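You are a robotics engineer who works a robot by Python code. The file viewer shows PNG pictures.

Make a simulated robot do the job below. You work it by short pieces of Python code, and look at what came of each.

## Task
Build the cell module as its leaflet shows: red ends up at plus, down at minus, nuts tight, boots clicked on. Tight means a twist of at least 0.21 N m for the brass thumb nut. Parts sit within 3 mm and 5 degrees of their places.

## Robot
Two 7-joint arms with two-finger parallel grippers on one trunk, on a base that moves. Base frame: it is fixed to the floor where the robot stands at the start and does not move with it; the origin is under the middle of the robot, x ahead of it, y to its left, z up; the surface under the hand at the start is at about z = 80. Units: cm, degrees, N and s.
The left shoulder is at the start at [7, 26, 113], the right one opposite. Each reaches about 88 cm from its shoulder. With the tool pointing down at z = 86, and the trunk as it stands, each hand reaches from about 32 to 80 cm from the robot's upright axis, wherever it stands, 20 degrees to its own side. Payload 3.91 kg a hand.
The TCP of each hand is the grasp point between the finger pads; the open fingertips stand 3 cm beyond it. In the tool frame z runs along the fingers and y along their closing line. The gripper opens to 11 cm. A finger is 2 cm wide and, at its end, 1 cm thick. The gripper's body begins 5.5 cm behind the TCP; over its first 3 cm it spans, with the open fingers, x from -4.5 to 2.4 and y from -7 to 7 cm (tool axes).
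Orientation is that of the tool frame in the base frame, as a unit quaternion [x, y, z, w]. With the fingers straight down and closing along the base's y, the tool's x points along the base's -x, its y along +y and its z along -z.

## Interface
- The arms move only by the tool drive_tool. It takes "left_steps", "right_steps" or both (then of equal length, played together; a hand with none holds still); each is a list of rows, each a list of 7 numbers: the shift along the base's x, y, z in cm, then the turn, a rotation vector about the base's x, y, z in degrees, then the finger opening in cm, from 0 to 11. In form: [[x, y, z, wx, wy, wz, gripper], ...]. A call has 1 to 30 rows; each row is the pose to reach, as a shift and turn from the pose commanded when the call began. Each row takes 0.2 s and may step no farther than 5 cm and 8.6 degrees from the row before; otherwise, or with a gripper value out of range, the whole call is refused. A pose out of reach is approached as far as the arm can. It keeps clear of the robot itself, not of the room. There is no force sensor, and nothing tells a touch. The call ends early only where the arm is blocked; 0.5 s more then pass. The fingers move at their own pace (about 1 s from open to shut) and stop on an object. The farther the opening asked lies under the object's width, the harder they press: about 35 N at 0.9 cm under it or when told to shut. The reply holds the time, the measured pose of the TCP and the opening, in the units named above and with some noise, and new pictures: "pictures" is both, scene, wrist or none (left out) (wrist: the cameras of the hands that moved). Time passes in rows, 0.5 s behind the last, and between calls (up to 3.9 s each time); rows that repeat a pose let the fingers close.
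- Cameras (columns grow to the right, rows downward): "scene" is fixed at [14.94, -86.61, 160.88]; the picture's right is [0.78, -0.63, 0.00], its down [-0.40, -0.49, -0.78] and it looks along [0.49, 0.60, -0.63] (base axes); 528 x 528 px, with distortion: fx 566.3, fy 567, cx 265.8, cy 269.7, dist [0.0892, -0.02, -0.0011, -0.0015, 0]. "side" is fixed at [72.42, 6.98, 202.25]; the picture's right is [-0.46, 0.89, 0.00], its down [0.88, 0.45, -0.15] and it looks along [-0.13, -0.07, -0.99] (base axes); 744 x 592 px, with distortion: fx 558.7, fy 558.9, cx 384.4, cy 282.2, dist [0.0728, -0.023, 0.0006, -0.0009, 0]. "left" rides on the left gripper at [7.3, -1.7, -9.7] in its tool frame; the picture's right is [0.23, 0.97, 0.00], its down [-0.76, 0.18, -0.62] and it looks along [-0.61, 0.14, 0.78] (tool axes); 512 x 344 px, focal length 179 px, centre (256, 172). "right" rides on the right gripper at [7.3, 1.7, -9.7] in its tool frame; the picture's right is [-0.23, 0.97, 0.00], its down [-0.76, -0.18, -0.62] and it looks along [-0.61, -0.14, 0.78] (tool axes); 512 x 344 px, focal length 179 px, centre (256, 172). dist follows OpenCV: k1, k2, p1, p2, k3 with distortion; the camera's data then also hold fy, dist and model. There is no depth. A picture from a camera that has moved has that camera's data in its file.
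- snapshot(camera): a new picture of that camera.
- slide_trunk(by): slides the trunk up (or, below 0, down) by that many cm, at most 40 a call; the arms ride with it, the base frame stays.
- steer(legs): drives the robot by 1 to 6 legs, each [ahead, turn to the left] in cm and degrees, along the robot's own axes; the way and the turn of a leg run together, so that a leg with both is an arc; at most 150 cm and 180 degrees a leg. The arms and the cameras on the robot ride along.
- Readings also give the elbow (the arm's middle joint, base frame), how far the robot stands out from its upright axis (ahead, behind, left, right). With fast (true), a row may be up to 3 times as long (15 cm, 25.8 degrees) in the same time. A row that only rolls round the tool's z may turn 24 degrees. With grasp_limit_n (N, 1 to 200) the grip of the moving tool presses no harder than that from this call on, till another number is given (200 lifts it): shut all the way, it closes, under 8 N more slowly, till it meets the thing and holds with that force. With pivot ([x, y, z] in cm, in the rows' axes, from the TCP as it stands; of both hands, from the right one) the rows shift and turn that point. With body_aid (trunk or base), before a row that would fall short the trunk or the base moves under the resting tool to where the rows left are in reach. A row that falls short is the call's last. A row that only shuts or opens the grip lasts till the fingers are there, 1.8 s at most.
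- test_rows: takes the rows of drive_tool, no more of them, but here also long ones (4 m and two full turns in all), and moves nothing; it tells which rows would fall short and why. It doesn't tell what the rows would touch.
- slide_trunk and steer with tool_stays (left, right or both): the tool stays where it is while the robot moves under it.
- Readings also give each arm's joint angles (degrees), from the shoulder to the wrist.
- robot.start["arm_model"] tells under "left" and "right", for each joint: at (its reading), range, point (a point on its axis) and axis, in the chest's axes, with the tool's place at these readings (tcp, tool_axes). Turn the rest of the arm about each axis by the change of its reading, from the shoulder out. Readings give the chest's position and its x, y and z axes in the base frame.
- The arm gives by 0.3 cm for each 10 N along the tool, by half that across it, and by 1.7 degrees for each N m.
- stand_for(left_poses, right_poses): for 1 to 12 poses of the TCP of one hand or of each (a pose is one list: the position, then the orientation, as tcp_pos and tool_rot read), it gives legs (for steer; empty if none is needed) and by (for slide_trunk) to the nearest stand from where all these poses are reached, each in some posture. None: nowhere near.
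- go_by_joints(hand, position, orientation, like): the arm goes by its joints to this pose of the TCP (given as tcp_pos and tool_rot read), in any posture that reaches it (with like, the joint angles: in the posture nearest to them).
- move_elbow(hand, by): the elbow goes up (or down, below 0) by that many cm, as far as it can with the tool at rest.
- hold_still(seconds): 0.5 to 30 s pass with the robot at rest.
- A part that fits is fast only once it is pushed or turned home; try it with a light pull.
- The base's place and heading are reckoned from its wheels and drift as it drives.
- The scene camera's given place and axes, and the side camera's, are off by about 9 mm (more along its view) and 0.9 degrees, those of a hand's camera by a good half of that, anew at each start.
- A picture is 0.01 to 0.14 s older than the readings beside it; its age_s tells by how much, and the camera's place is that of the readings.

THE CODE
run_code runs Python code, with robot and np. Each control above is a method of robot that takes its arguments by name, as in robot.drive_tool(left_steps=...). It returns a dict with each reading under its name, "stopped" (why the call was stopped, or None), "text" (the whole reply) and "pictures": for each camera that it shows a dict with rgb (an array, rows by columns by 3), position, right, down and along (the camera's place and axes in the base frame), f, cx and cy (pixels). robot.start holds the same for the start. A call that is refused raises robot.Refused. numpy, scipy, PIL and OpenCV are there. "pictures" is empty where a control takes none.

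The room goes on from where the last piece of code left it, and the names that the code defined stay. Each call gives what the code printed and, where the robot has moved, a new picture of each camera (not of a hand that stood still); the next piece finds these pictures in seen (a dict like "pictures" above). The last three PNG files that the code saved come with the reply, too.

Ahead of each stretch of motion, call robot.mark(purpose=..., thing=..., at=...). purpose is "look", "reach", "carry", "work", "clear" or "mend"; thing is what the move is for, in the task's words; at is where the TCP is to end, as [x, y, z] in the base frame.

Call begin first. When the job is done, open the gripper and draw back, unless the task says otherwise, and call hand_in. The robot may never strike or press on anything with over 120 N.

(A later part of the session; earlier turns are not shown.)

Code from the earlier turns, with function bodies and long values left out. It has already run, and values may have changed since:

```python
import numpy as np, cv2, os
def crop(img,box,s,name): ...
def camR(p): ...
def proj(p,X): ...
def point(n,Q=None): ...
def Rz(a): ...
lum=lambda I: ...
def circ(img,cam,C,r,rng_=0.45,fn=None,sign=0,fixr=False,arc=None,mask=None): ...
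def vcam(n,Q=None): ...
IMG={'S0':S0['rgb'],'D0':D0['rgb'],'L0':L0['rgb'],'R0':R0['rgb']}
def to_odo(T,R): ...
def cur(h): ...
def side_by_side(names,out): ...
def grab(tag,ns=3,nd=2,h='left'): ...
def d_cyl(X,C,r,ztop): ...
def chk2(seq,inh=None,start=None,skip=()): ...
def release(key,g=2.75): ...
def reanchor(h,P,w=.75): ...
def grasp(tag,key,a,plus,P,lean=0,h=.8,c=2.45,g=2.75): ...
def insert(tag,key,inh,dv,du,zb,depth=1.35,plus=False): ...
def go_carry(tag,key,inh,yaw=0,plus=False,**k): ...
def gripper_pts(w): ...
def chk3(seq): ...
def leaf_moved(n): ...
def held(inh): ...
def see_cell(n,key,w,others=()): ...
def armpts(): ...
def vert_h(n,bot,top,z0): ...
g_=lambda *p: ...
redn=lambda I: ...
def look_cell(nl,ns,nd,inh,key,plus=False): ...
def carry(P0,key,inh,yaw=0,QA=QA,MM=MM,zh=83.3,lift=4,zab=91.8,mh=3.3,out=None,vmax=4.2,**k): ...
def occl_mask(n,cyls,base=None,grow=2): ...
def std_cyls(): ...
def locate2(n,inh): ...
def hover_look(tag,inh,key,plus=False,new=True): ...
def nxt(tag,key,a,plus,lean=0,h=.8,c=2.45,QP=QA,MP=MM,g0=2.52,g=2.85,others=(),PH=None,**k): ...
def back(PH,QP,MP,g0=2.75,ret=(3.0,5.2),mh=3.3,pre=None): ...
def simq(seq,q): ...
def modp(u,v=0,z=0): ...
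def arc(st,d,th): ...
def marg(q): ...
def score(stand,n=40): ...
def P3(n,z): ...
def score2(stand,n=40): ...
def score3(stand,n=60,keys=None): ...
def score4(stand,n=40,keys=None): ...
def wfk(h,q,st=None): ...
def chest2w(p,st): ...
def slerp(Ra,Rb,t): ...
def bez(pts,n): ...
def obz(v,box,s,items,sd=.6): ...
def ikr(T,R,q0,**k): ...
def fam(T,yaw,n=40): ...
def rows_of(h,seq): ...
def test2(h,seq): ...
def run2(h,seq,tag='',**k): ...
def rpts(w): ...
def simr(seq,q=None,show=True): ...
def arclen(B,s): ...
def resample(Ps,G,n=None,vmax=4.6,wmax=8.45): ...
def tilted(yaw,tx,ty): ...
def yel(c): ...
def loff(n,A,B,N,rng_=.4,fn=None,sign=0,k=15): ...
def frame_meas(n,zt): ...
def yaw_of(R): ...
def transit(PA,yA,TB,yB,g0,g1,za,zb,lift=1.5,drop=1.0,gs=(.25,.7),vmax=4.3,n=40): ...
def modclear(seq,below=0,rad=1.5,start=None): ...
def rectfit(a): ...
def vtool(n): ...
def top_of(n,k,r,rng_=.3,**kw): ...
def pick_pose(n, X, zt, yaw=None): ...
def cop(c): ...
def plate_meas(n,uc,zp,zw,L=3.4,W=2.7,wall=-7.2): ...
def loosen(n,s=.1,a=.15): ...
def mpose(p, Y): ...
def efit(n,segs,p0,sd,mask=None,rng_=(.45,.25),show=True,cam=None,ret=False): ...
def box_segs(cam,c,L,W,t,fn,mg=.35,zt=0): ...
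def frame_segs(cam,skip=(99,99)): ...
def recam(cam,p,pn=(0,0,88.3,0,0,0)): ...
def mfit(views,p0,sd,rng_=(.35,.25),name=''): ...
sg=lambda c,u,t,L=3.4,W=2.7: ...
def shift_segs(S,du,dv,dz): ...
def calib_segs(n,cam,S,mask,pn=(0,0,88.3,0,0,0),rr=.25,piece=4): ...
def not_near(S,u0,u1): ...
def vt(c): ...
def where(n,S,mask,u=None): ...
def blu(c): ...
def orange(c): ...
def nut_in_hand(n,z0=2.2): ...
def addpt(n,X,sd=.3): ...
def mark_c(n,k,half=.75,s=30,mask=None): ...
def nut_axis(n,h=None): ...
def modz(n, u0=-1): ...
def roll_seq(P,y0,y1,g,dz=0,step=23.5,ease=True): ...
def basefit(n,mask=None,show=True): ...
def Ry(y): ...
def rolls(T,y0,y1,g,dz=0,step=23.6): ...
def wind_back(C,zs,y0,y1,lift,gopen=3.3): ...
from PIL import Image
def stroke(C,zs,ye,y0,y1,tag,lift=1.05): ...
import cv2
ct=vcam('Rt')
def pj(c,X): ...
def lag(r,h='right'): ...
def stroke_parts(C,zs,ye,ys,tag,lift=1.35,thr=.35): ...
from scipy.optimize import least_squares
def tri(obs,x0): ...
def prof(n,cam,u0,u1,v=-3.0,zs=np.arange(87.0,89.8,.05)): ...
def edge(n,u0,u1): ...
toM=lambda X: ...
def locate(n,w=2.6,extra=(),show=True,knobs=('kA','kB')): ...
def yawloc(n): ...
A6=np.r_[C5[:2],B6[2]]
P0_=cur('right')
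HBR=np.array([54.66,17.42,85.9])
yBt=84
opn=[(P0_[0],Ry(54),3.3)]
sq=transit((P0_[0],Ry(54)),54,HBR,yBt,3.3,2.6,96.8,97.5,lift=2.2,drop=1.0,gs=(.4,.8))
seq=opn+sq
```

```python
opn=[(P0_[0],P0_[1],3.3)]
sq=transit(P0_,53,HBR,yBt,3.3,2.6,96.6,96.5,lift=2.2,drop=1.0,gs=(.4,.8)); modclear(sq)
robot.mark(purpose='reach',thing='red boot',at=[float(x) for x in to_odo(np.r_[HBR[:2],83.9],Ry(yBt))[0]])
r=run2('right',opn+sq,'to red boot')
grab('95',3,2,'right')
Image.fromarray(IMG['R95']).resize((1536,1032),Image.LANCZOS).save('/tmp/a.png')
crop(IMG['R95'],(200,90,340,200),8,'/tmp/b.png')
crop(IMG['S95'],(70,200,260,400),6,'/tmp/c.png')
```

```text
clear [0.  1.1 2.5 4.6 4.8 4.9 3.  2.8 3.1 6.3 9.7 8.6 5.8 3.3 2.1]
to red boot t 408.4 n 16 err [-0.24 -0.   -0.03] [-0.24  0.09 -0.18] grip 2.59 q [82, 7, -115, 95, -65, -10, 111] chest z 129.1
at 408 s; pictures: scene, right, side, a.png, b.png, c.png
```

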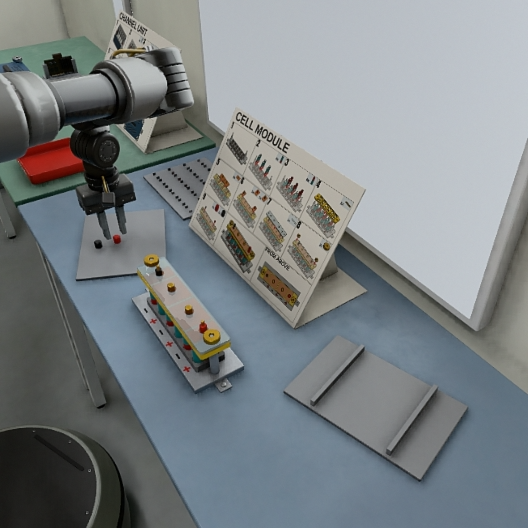

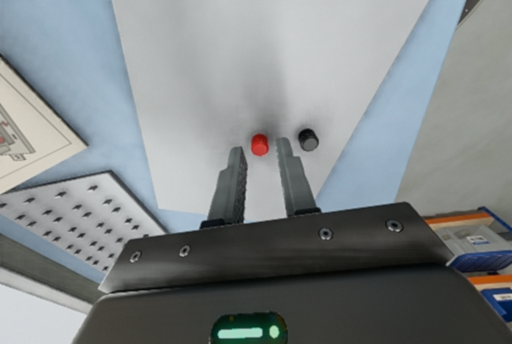

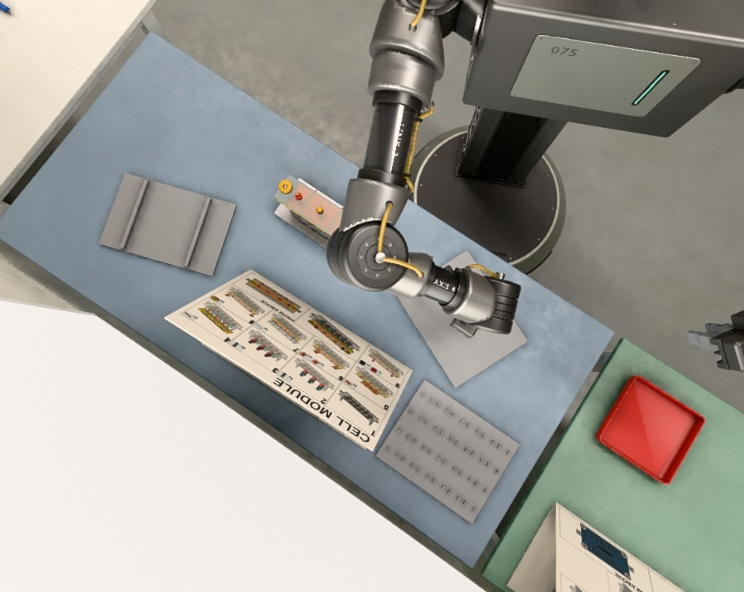

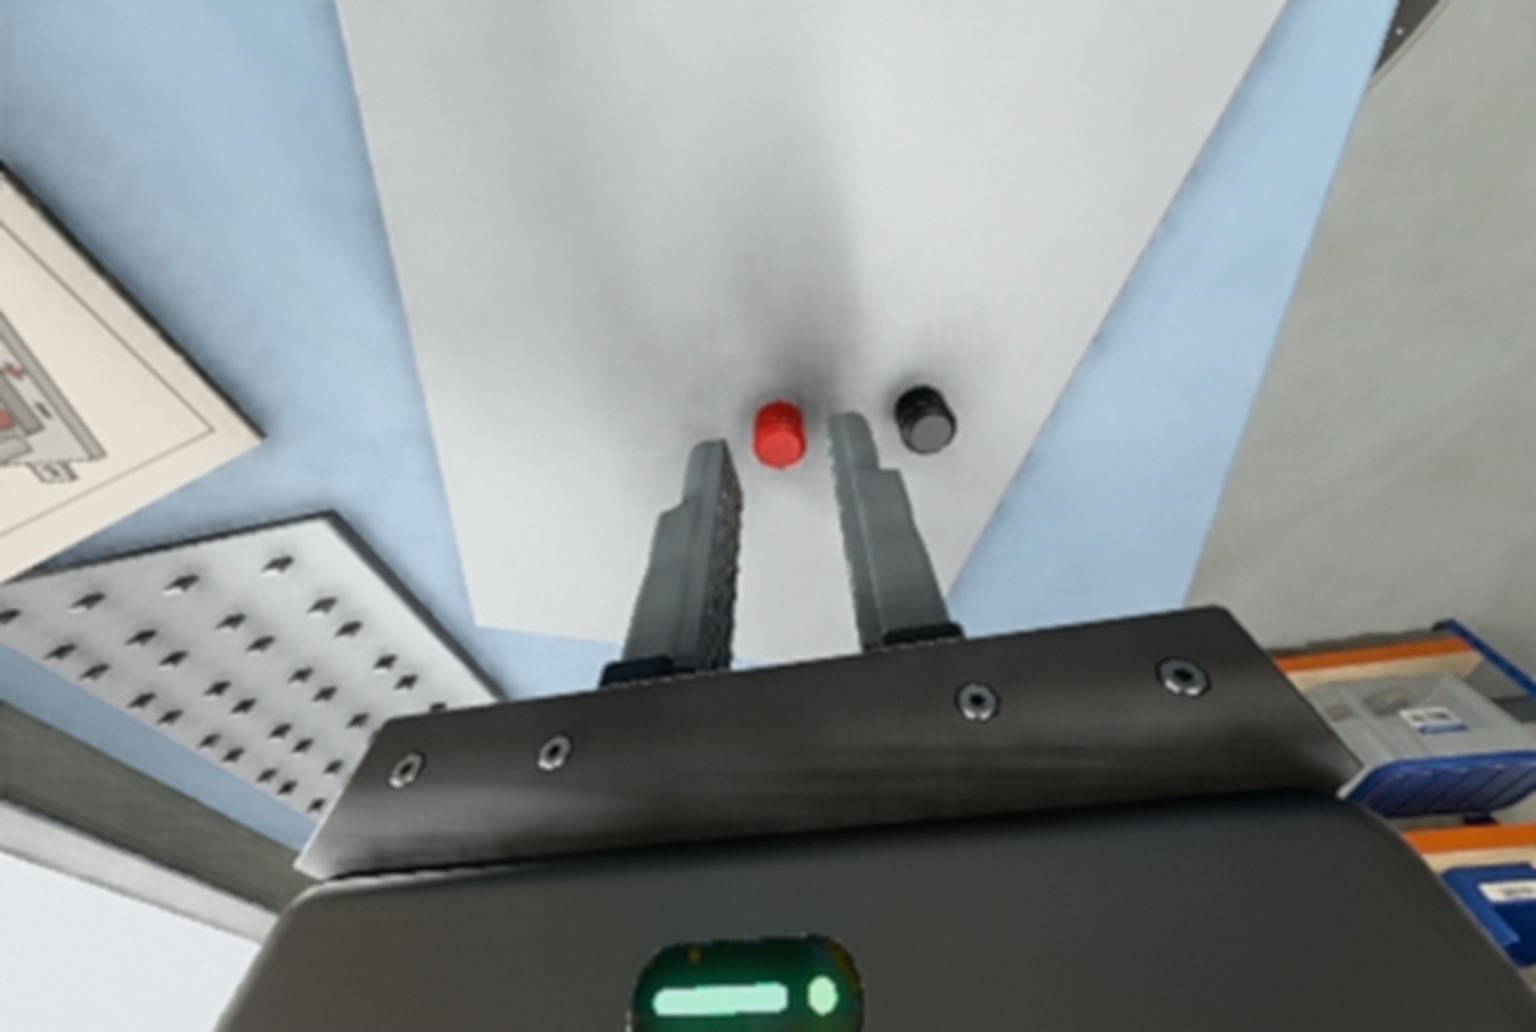

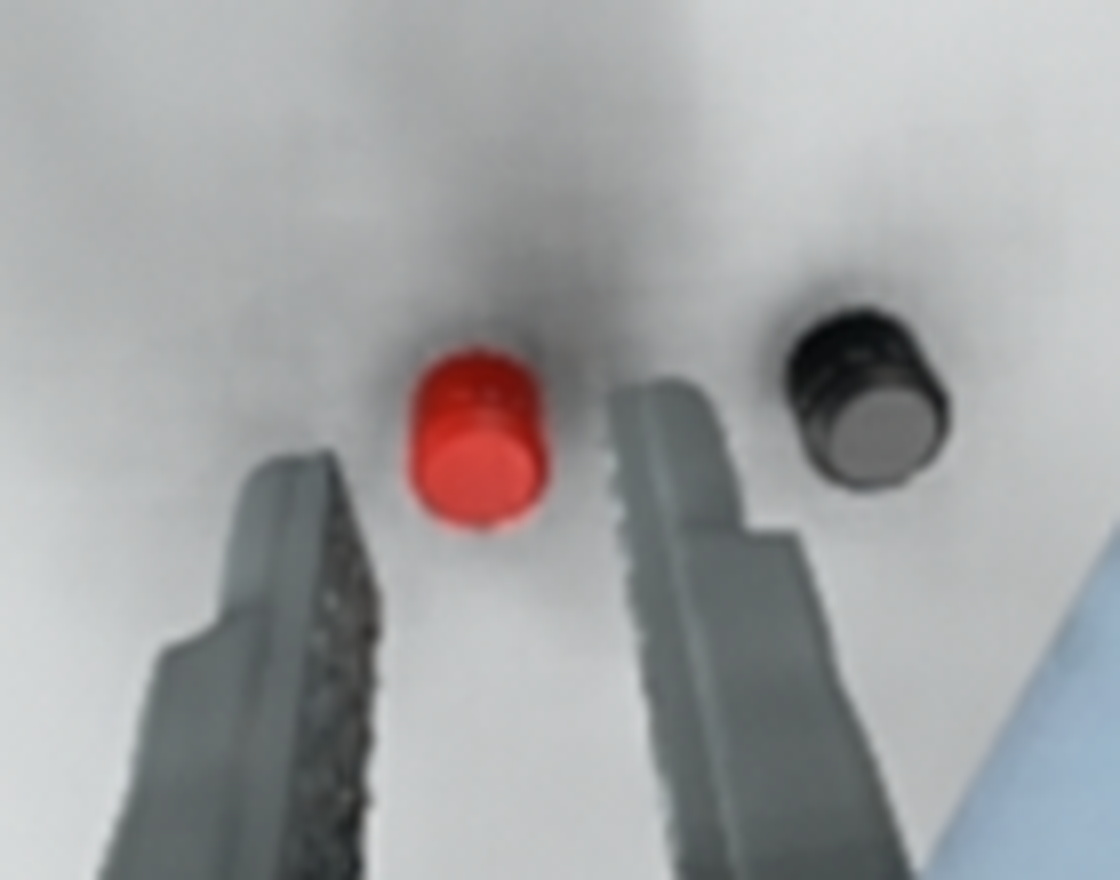

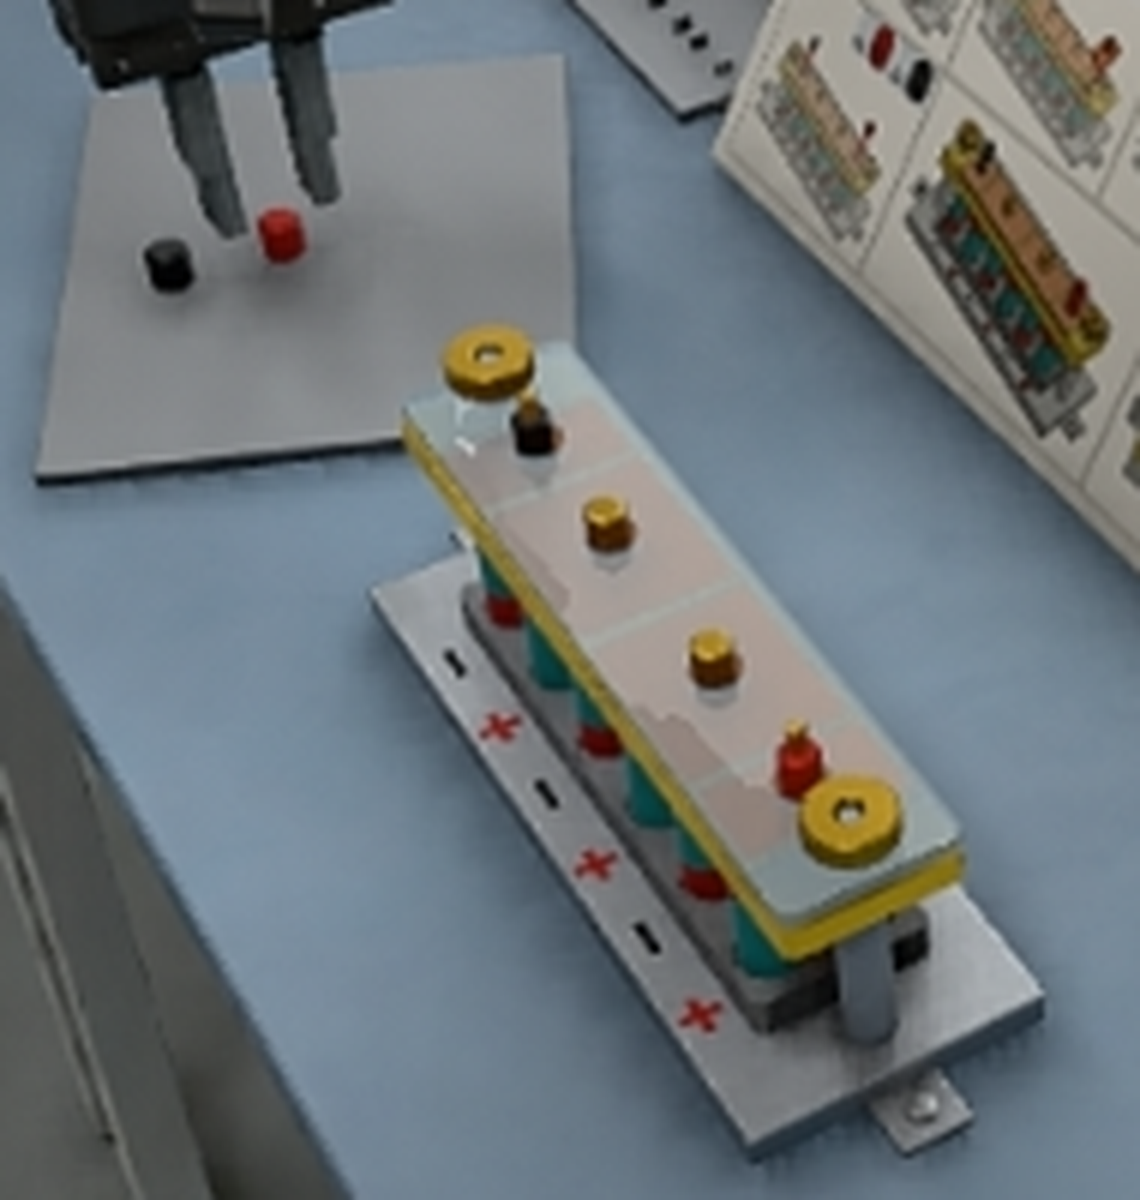

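```python
from scipy.spatial import ConvexHull
from scipy.ndimage import map_coordinates, gaussian_filter1d
def hullr(cam,C,prof_,c0,ang,ax=np.array([0,0,1.]),e1=np.array([1.,0,0]),e2=np.array([0,1.,0])):
    th_=np.linspace(0,2*np.pi,72,endpoint=False)
    X=np.concatenate([C+ax*z+r*(np.cos(th_)[:,None]*e1+np.sin(th_)[:,None]*e2) for z,r in prof_]); uv=proj(cam,X)
    eq=ConvexHull(uv).equations; D=np.c_[np.cos(ang),np.sin(ang)]
    num=-(eq[:,:2]@c0+eq[:,2]); den=D@eq[:,:2].T
    return np.where(den>1e-9,num[None]/np.maximum(den,1e-9),1e9).min(1)
def sil(n,cam,C,prof_,fn,rng=3.0,na=48,**k):
    c0=proj(cam,[C+k.get('ax',np.array([0,0,1.]))*(prof_[0][0]+prof_[-1][0])/2])[0]; ang=np.linspace(0,2*np.pi,na,endpoint=False); r0=hullr(cam,C,prof_,c0,ang,**k)
    I=fn(IMG[n].astype(float)); s=np.linspace(-rng,rng,41); rr=r0[:,None]+s[None]
    V=map_coordinates(I,[c0[1]+rr*np.sin(ang)[:,None],c0[0]+rr*np.cos(ang)[:,None]],order=1)
    g=-np.gradient(gaussian_filter1d(V,2,axis=1,mode='nearest'),axis=1); gm=g.max(1); w=np.clip(g-.5*gm[:,None],0,None)
    return c0,ang,r0+(w@s)/np.maximum(w.sum(1),1e-9),gm
gdark=lambda I:-I[...,1]
def bprof(h,r,ch=.17): return [(0,r),(h-ch,r-.02),(h,r-ch)]
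def fitboot(ns,C,h=1.5,r=.78,freez=True):
    x=np.r_[C,h,r]
    for it in range(2):
        D=[(n,vcam(n))+sil(n,vcam(n),x[:3],bprof(*x[3:5]),gdark) for n in ns]
        def res(p):
            o=[]
            for i,(n,cam,c0,ang,rm,gm) in enumerate(D):
                o.append((hullr(cam,p[:3]+p[5+3*i:8+3*i],bprof(*p[3:5]),c0,ang)-rm)/.3/2*(gm>.3*np.median(gm)))
            return np.r_[np.concatenate(o),p[5:]/.08]
        o=least_squares(res,np.r_[x[:5],np.zeros(3*len(ns))],loss='soft_l1'); x=o.x
    print(np.round(x[:5],3),'offs',np.round(x[5:],2),'rms',np.round(np.sqrt(np.mean(o.fun**2))*.6,2)); return x
xR=fitboot(['R80','R81','R82','R84','R95'],np.array([54.55,17.46,80.62]))
xK=fitboot(['R82','R84','R95'],np.array([50.45,18.4,80.62]))
Tv,Rv=vtool('R95'); print(Tv,Tv+Rv@[0,0,2.92],cur('right')[0])
```

```text
[54.57 17.53 80.92  1.45  0.78] offs [-0.01 -0.04  0.09  0.02  0.06  0.09 -0.06  0.04  0.   -0.02 -0.01 -0.08  0.07 -0.04 -0.15] rms 0.23
[50.4  18.43 80.85  1.46  0.77] offs [-0.04  0.04  0.05 -0.02  0.01 -0.03  0.08 -0.06 -0.01] rms 0.21
[54.56 17.44 85.79] [54.56 17.43 82.87] [54.66 17.42 85.9 ]
at 408 s; pictures: none, as the robot has not moved
```

```python
Pc=cur('right'); PGR=(Pc[0]+[.08,.08,-1.8],Pc[1])
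seq=[(PGR[0]+[0,0,.6],PGR[1],2.6),(PGR[0],PGR[1],2.5),(PGR[0],PGR[1],2.1),(PGR[0],PGR[1],0)]
r=run2('right',seq,'grip red boot',grasp_limit_n=28)
grab('96',3,0,'right'); print(vtool('R96')[0])
crop(IMG['R96'],(220,110,330,190),10,'/tmp/b.png')
crop(IMG['S96'],(85,205,145,260),15,'/tmp/c.png')
```

```text
grip red boot t 410.2 n 4 err [-0.14 -0.    0.05] [-0.16  0.01 -0.34] grip 1.51 q [80, 7, -115, 92, -64, -10, 109] chest z 129.1
[54.43 17.58 84.11]
at 410 s; pictures: scene, right, side, b.png, c.png
```

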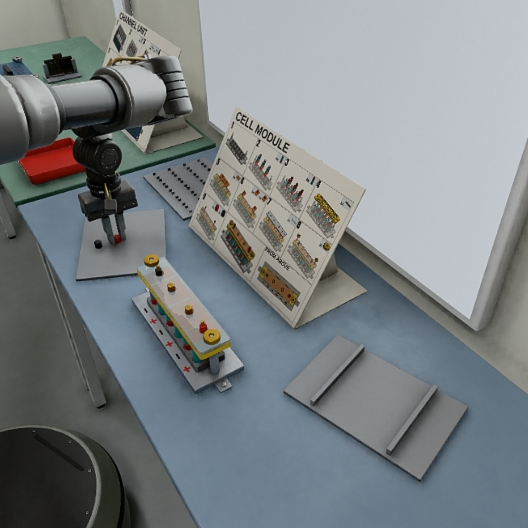

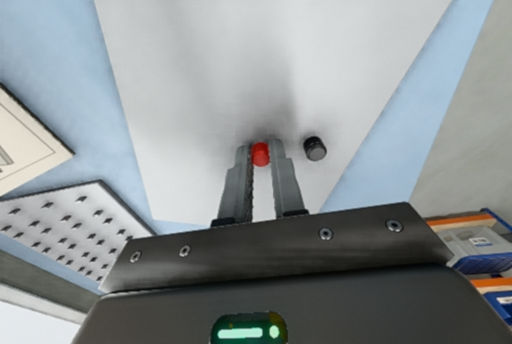

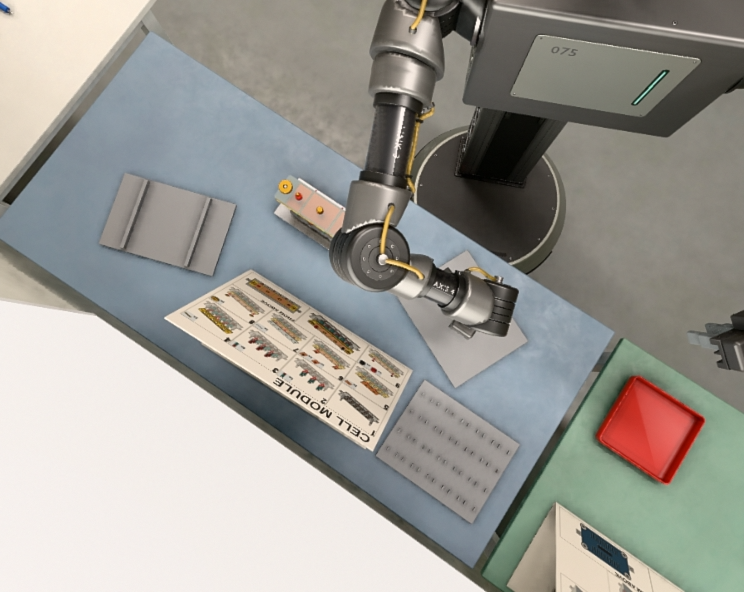

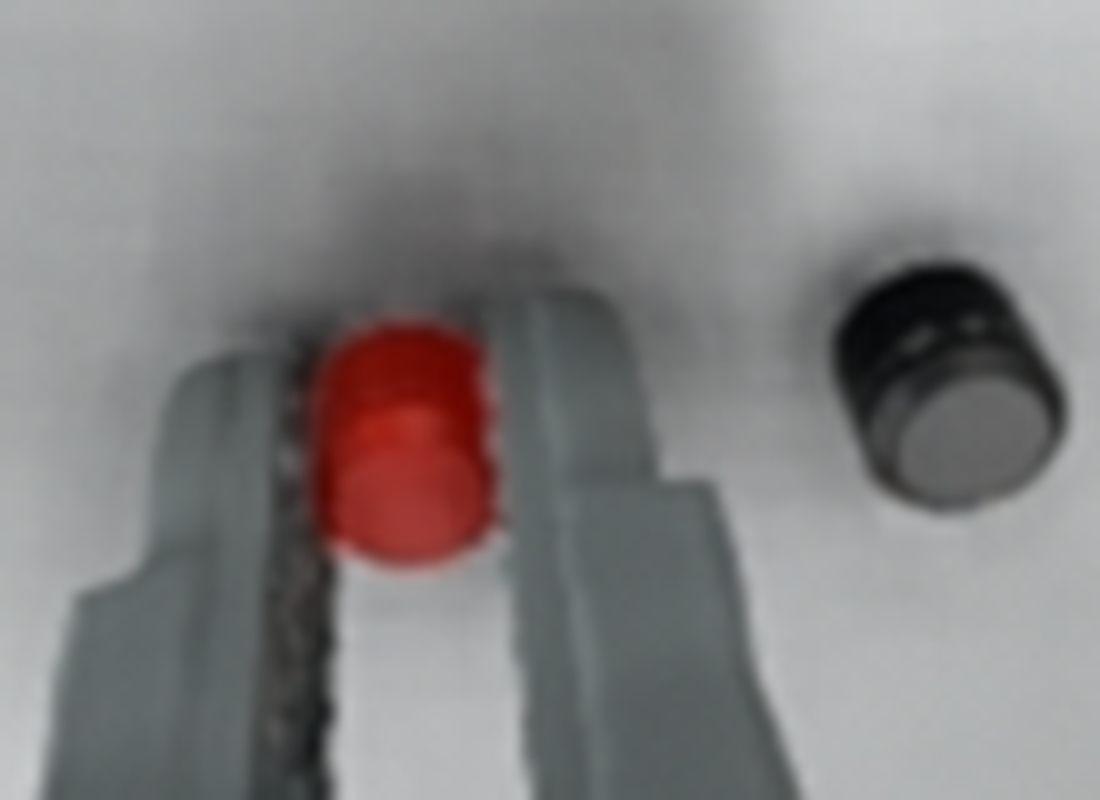

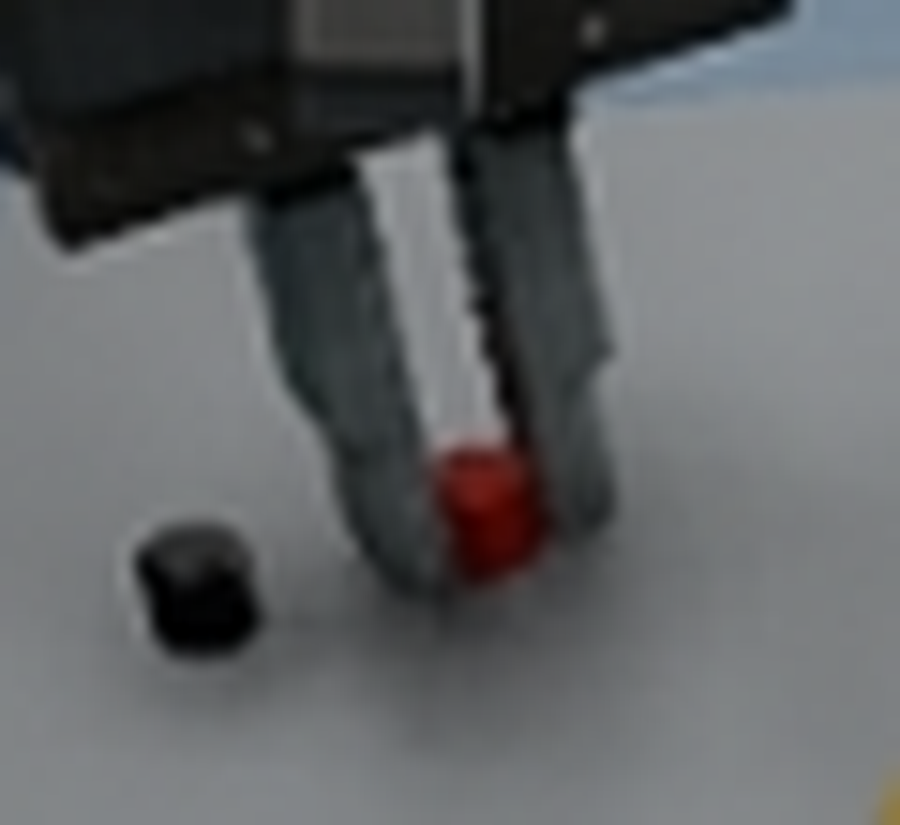

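```python
red=lambda I:I[...,0]-I[...,1]
def boot_in_hand(n,zb,fn=red,arcs=None):
    kw=dict(ax=np.array([0,0,-1.])); x=np.array([0,0.03,1.45])
    for it in range(2):
        c0,ang,rm,gm=sil(n,ct,np.r_[x[:2],zb],bprof(x[2],.78),fn,rng=2.5,**kw)
        w=(gm>.4*np.percentile(gm,75))*1.
        if arcs: w*=np.abs(np.sin(ang))>arcs
        o=least_squares(lambda p:np.r_[(hullr(ct,np.r_[p[:2],zb],bprof(p[2],.78),c0,ang,**kw)-rm-p[3])*w/.5,(p[2]-1.45)/.05,p[3]/.2],np.r_[x,0],loss='soft_l1'); x=o.x[:3]
    print(n,'boot in tool',np.round(o.x,3),'rms',np.round(np.sqrt(np.mean(o.fun**2))*.5,2)); return x
zbR=84.11-80.72
bR=boot_in_hand('R96',zbR)
xK=fitboot(['R82','R84','R95','R96'],np.array([50.45,18.4,80.72]))
print(toM(point('sR')))
```

```text
R96 boot in tool [-0.01 -0.03  1.53  0.3 ] rms 0.31
[50.34 18.31 81.    1.45  0.76] offs [-0.02  0.03  0.06  0.01 -0.01 -0.06  0.16 -0.03 -0.01 -0.12  0.01  0.01] rms 0.22
[-9.03 -0.01 90.9 ]
at 410 s; pictures: none, as the robot has not moved
```

```python
HSR=modp(-9.03,0,95.7)+[.12,-.07,0]
sq=transit(cur('right'),84,HSR,84,0,0,98.5,98.2,lift=1.5,drop=1.0)
modclear(sq,below=.5); Q=simr(sq); print(test2('right',sq))
print([np.round(toM(T),1).tolist() for T,R,g in sq])
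assert min(T[2]-3.4-90.95 for T,R,g in sq if -8.5<toM(T)[0]<15.5)>1.8
robot.mark(purpose='carry',thing='red boot',at=[float(x) for x in to_odo(np.r_[HSR[:2],93.35],Ry(84))[0]])
r=run2('right',sq,'carry red boot')
grab('97',3,2,'right'); boot_in_hand('R97',zbR); locate('R97',w=1.55)
Image.fromarray(IMG['R97']).resize((1536,1032),Image.LANCZOS).save('/tmp/a.png')
crop(IMG['R97'],(215,90,305,190),10,'/tmp/b.png')
crop(IMG['S97'],(170,290,240,360),14,'/tmp/c.png')
```

```text
clear [ 0.1  1.8  4.6  7.9 10.5  8.3  5.2  4.   4.1  4.7  6.   5.9  5.2  3.4  2.3]
q end [ 100.   84. -119.  134.  -75.  -13.   71.] min [  82.    7. -119.   94.  -78.  -13.   71.] max [ 102.   85. -110.  141.  -65.   -6.  120.] err 0.00 hand-leaf 14.8 arm-leaf 23.8 wb 33.4
every row is in reach
[[34.1, 0.2, 85.5], [33.9, 0.2, 88.1], [32.6, 0.2, 91.5], [29.6, 0.2, 94.4], [25.8, 0.2, 96.1], [21.8, 0.2, 97.0], [17.6, 0.2, 97.5], [13.5, 0.2, 97.9], [9.3, 0.2, 98.0], [5.1, 0.1, 98.0], [1.0, 0.1, 98.0], [-3.2, 0.1, 97.8], [-6.7, 0.1, 97.5], [-9.0, 0.1, 96.9], [-9.1, 0.1, 95.7]]
carry red boot t 413.6 n 15 err [-0.07 -0.04  0.23] [-0.31  0.18 -0.18] grip 1.51 q [105, 84, -124, 135, -76, -12, 72] chest z 128.82
R97 boot in tool [-0.07 -0.04  1.53  0.78] rms 0.45
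R97 tip [-9.11  0.04 92.86] nominal [-9.05  0.04 92.89] p [ 0.06  0.   88.33  0.    0.01 -0.05] [('plus0', [-0.1, 0.0]), ('min1', [0.3, 0.0]), ('plus2', [-0.1, -0.1])]
at 414 s; pictures: scene, right, side, a.png, b.png, c.png
```

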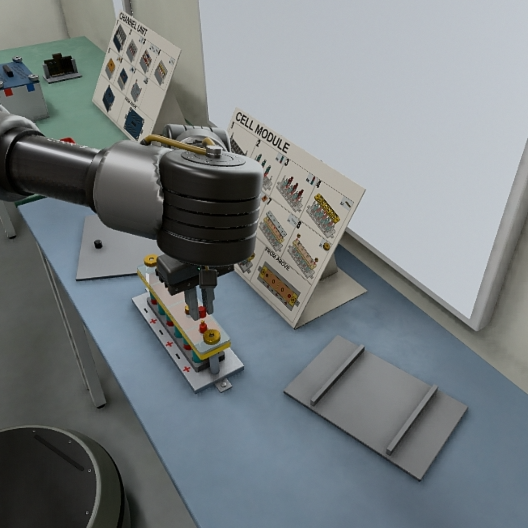

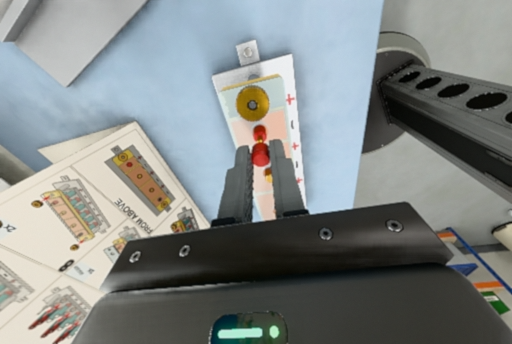

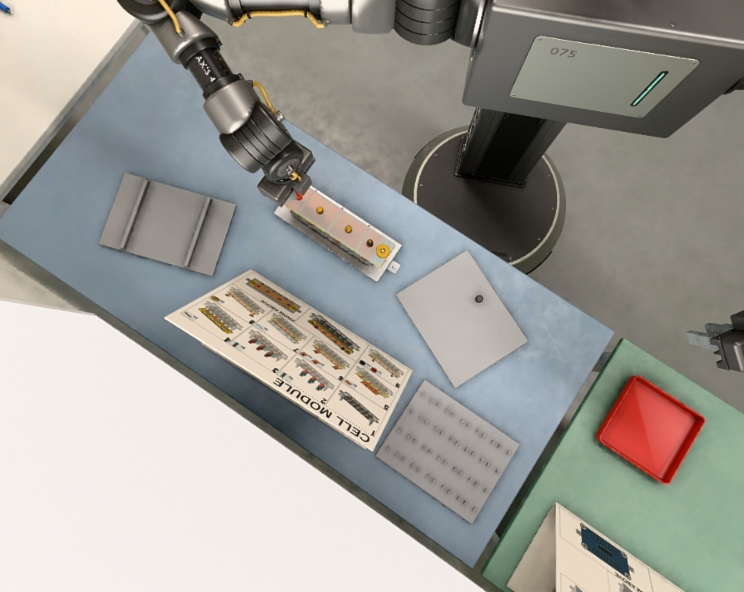

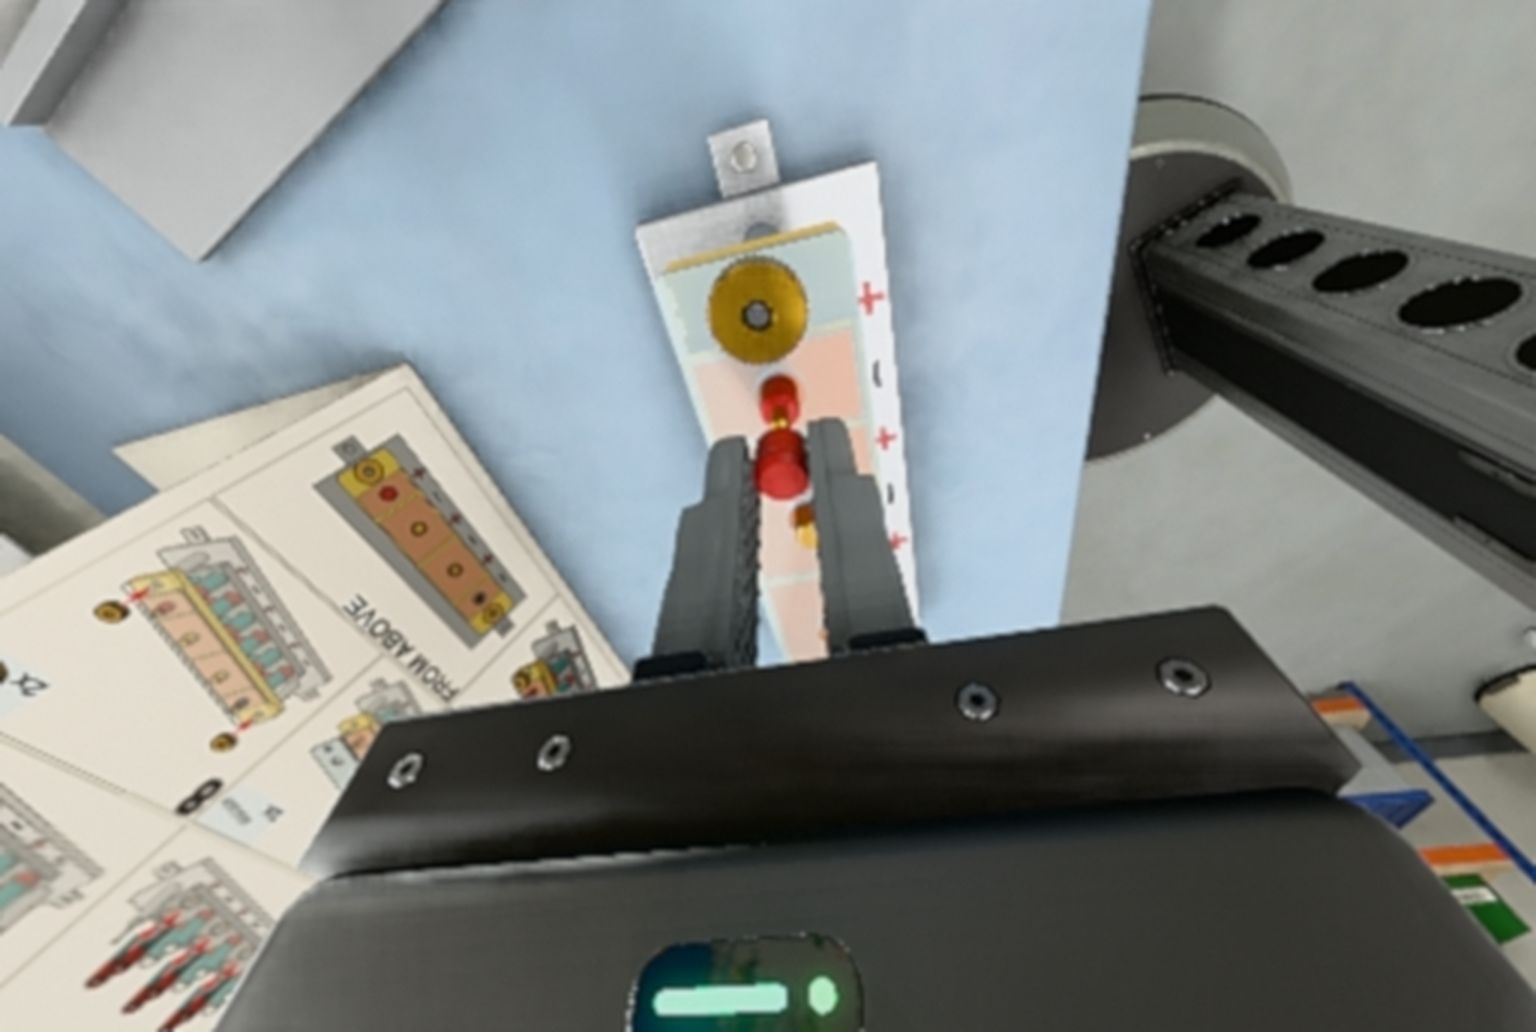

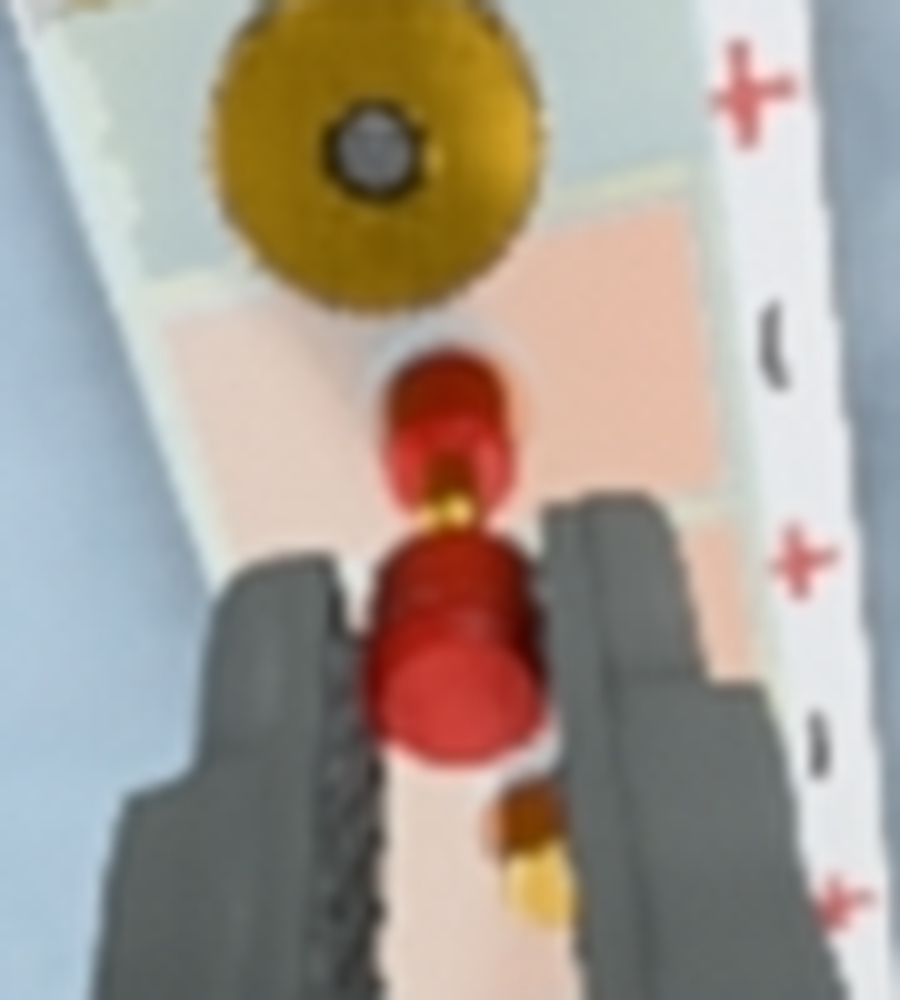

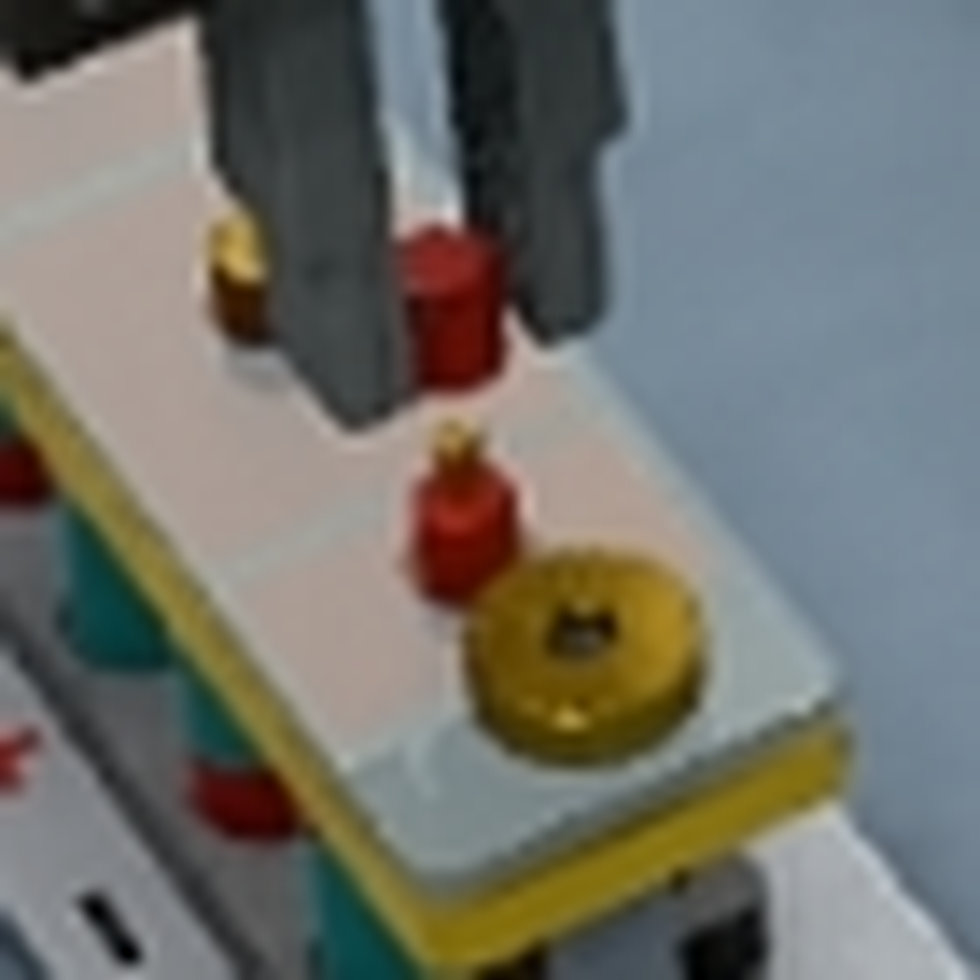

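```python
def nut_obs(n,u):
    cam=vcam(n); c=circ(IMG[n],cam,modp(u,0,90.35),.46,rng_=.2,fn=lum,sign=1); return ('nut%.2f'%c[1],modp(u,0,90.35),proj(cam,c[0])[0])
def collar(n,c,u,fn):
    pr=lambda r:[(0,r),(1.12,r),(1.2,r-.08)]; x=np.array([u,0,.63])
    for it in range(2):
        c0,ang,rm,gm=sil(n,c,modp(x[0],x[1],88.75),pr(x[2]),fn,rng=2.2); w=(gm>.4*np.percentile(gm,75))*(np.sin(ang)<.75)
        o=least_squares(lambda p:(hullr(c,modp(p[0],p[1],88.75),pr(p[2]),c0,ang)-rm)*w/.4,x,loss='soft_l1'); x=o.x
    print('collar',np.round(x,3),round(float(np.sqrt(np.mean(o.fun**2))*.4),2)); return x
def tool_of(c):
    R=camR(c).T@camR(ct); return c['position']-R@ct['position'],R
def draw(n,c,circles,box,s,name):
    x0,y0,x1,y1=box; im=np.array(Image.fromarray(IMG[n][y0:y1,x0:x1]).resize(((x1-x0)*s,(y1-y0)*s),Image.LANCZOS)).copy(); th_=np.linspace(0,2*np.pi,40)
    for C,r,col in circles:
        uv=(proj(c,C+r*np.c_[np.cos(th_),np.sin(th_),0*th_])-[x0,y0]+.5)*s; cv2.polylines(im,[np.round(uv*8).astype(np.int32)],False,col,1,cv2.LINE_AA,3)
    Image.fromarray(im).save(name)
c97=locate('R97',w=1.55,extra=[nut_obs('R97',-12.2)]); xc=collar('R97',c97,-9.03,gdark)
Tt,Rt_=tool_of(c97); bb_=Tt+Rt_@[-.02,-.01,zbR]; print('boot bottom',np.round(toM(bb_),3),'tilt',np.round(np.degrees(toM(modp(0,0,0)+Rt_[:,2]))[:2],2))
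cs=[(modp(xc[0],xc[1],88.75),xc[2],(0,255,0)),(modp(xc[0],xc[1],89.95),xc[2]-.05,(0,255,0)),(modp(xc[0],xc[1],90.9),.27,(0,255,255)),(bb_,.78,(255,255,0)),(bb_+[0,0,1.5],.61,(255,255,0)),(modp(-12.2,0,90.35),1.4,(0,0,255)),(modp(-12.2,0,90.35),.46,(0,255,0))]
draw('R97',c97,cs,(230,85,290,172),14,'/tmp/a.png')
draw('S97',vcam('S97'),cs,(185,300,230,350),22,'/tmp/b.png')
```

```text
R97 tip [-9.07  0.02 92.84] nominal [-9.05  0.04 92.89] p [ 0.03  0.02 88.37  0.03  0.07 -0.06] [('plus0', [-0.2, -0.1]), ('min1', [0.2, -0.1]), ('plus2', [-0.1, -0.1]), ('nut0.45', [0.1, 0.2])]
collar [-9.09  0.06  0.64] 0.2
boot bottom [-9.05  0.03 92.45] tilt [-0.34 -0.08]
at 414 s; pictures: a.png, b.png
```

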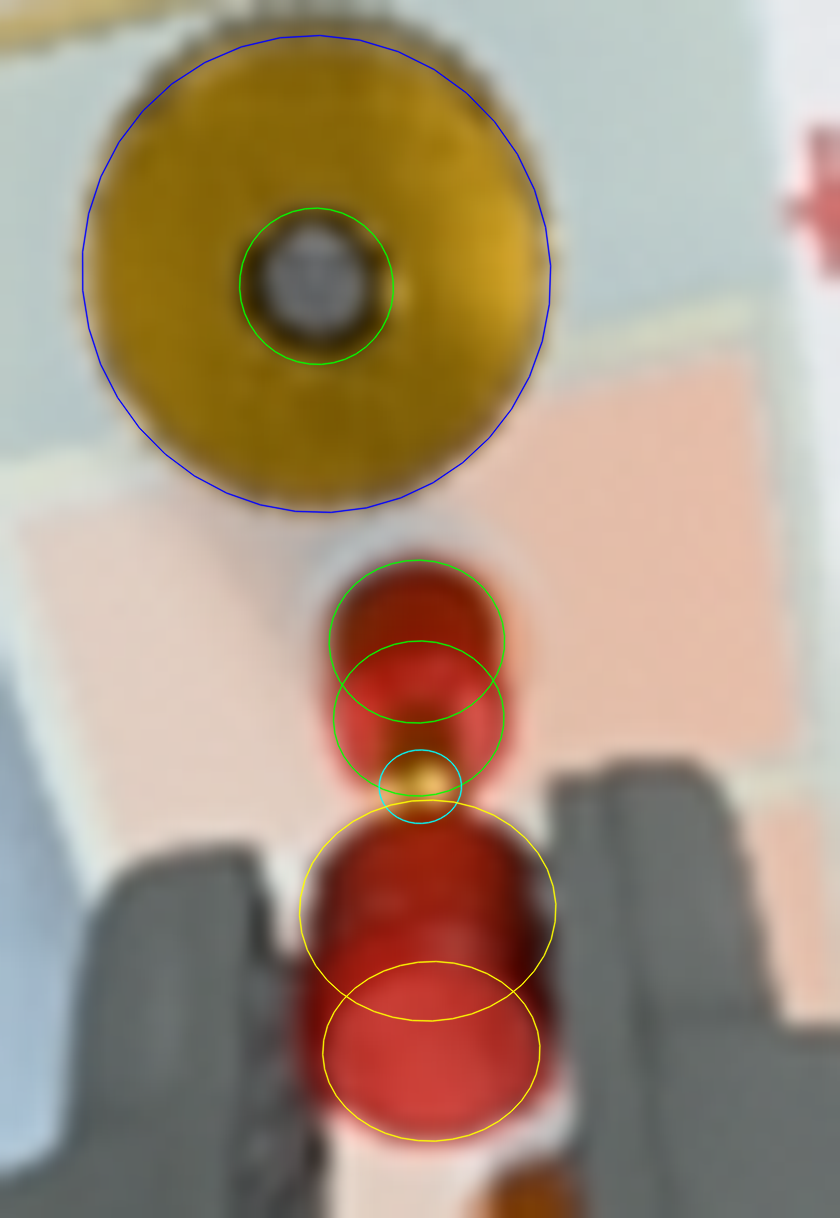

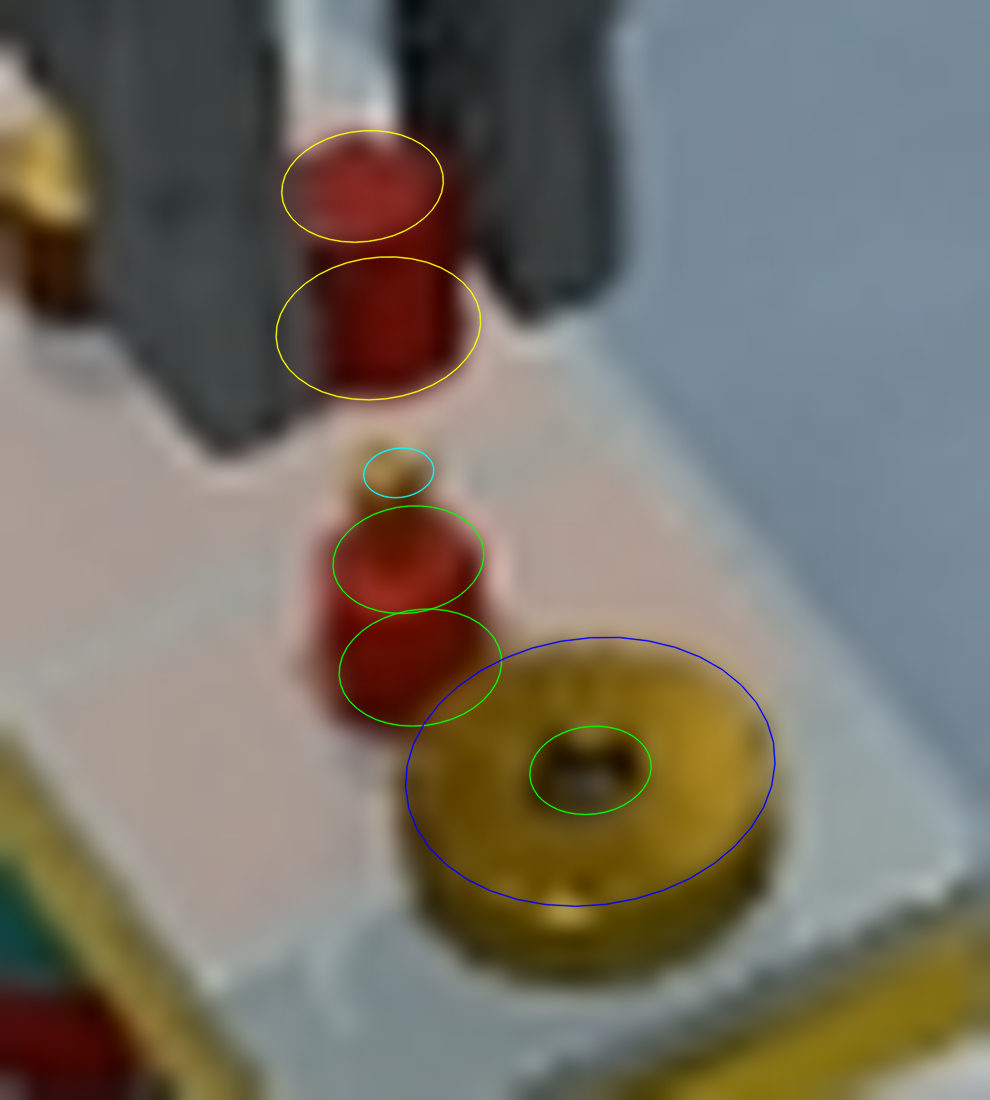

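```python
SR0=HSR+[0,0,-1.95]
seq=[(HSR+[0,0,-.8],Ry(84),0),(HSR+[0,0,-1.4],Ry(84),0),(HSR+[0,0,-1.72],Ry(84),0),(SR0,Ry(84),0)]
r=run2('right',seq,'red boot on stud')
def bootcheck(tag,u,zb,fn=red,box=(185,300,230,350)):
    grab(tag,3,0,'right'); n='R'+tag; boot_in_hand(n,zb,fn,arcs=.6)
    c=locate(n,w=1.55,extra=[nut_obs(n,np.sign(u)*12.2)],knobs=()); Tt,Rt_=tool_of(c); bb_=Tt+Rt_@[-.02,-.01,zb]; print('boot bottom (if not slipped)',np.round(toM(bb_),3))
    crop(IMG[n],(230,95,290,180),11,'/tmp/1.png'); crop(IMG['S'+tag],box,935/(box[3]-box[1]),'/tmp/2.png'); side_by_side(['/tmp/1.png','/tmp/2.png'],'/tmp/%s.png'%tag); return c
c=bootcheck('98',-9.05,zbR)
```

```text
red boot on stud t 414.8 n 4 err [-0.14  0.1   0.03] [-0.08  0.09 -0.18] grip 1.51 q [101, 83, -125, 133, -71, -15, 70] chest z 128.82
R98 boot in tool [-0.13 -0.03  1.41  0.46] rms 0.25
R98 tip [-9.03  0.07 90.85] nominal [-9.04  0.02 90.84] p [-0.01 -0.05 88.28  0.01 -0.05  0.01] [('plus0', [-0.3, -0.0]), ('min1', [0.2, 0.3]), ('nut0.44', [0.0, -0.1])]
boot bottom (if not slipped) [-9.01  0.08 90.46]
at 415 s; pictures: scene, right, side, 98.png
```

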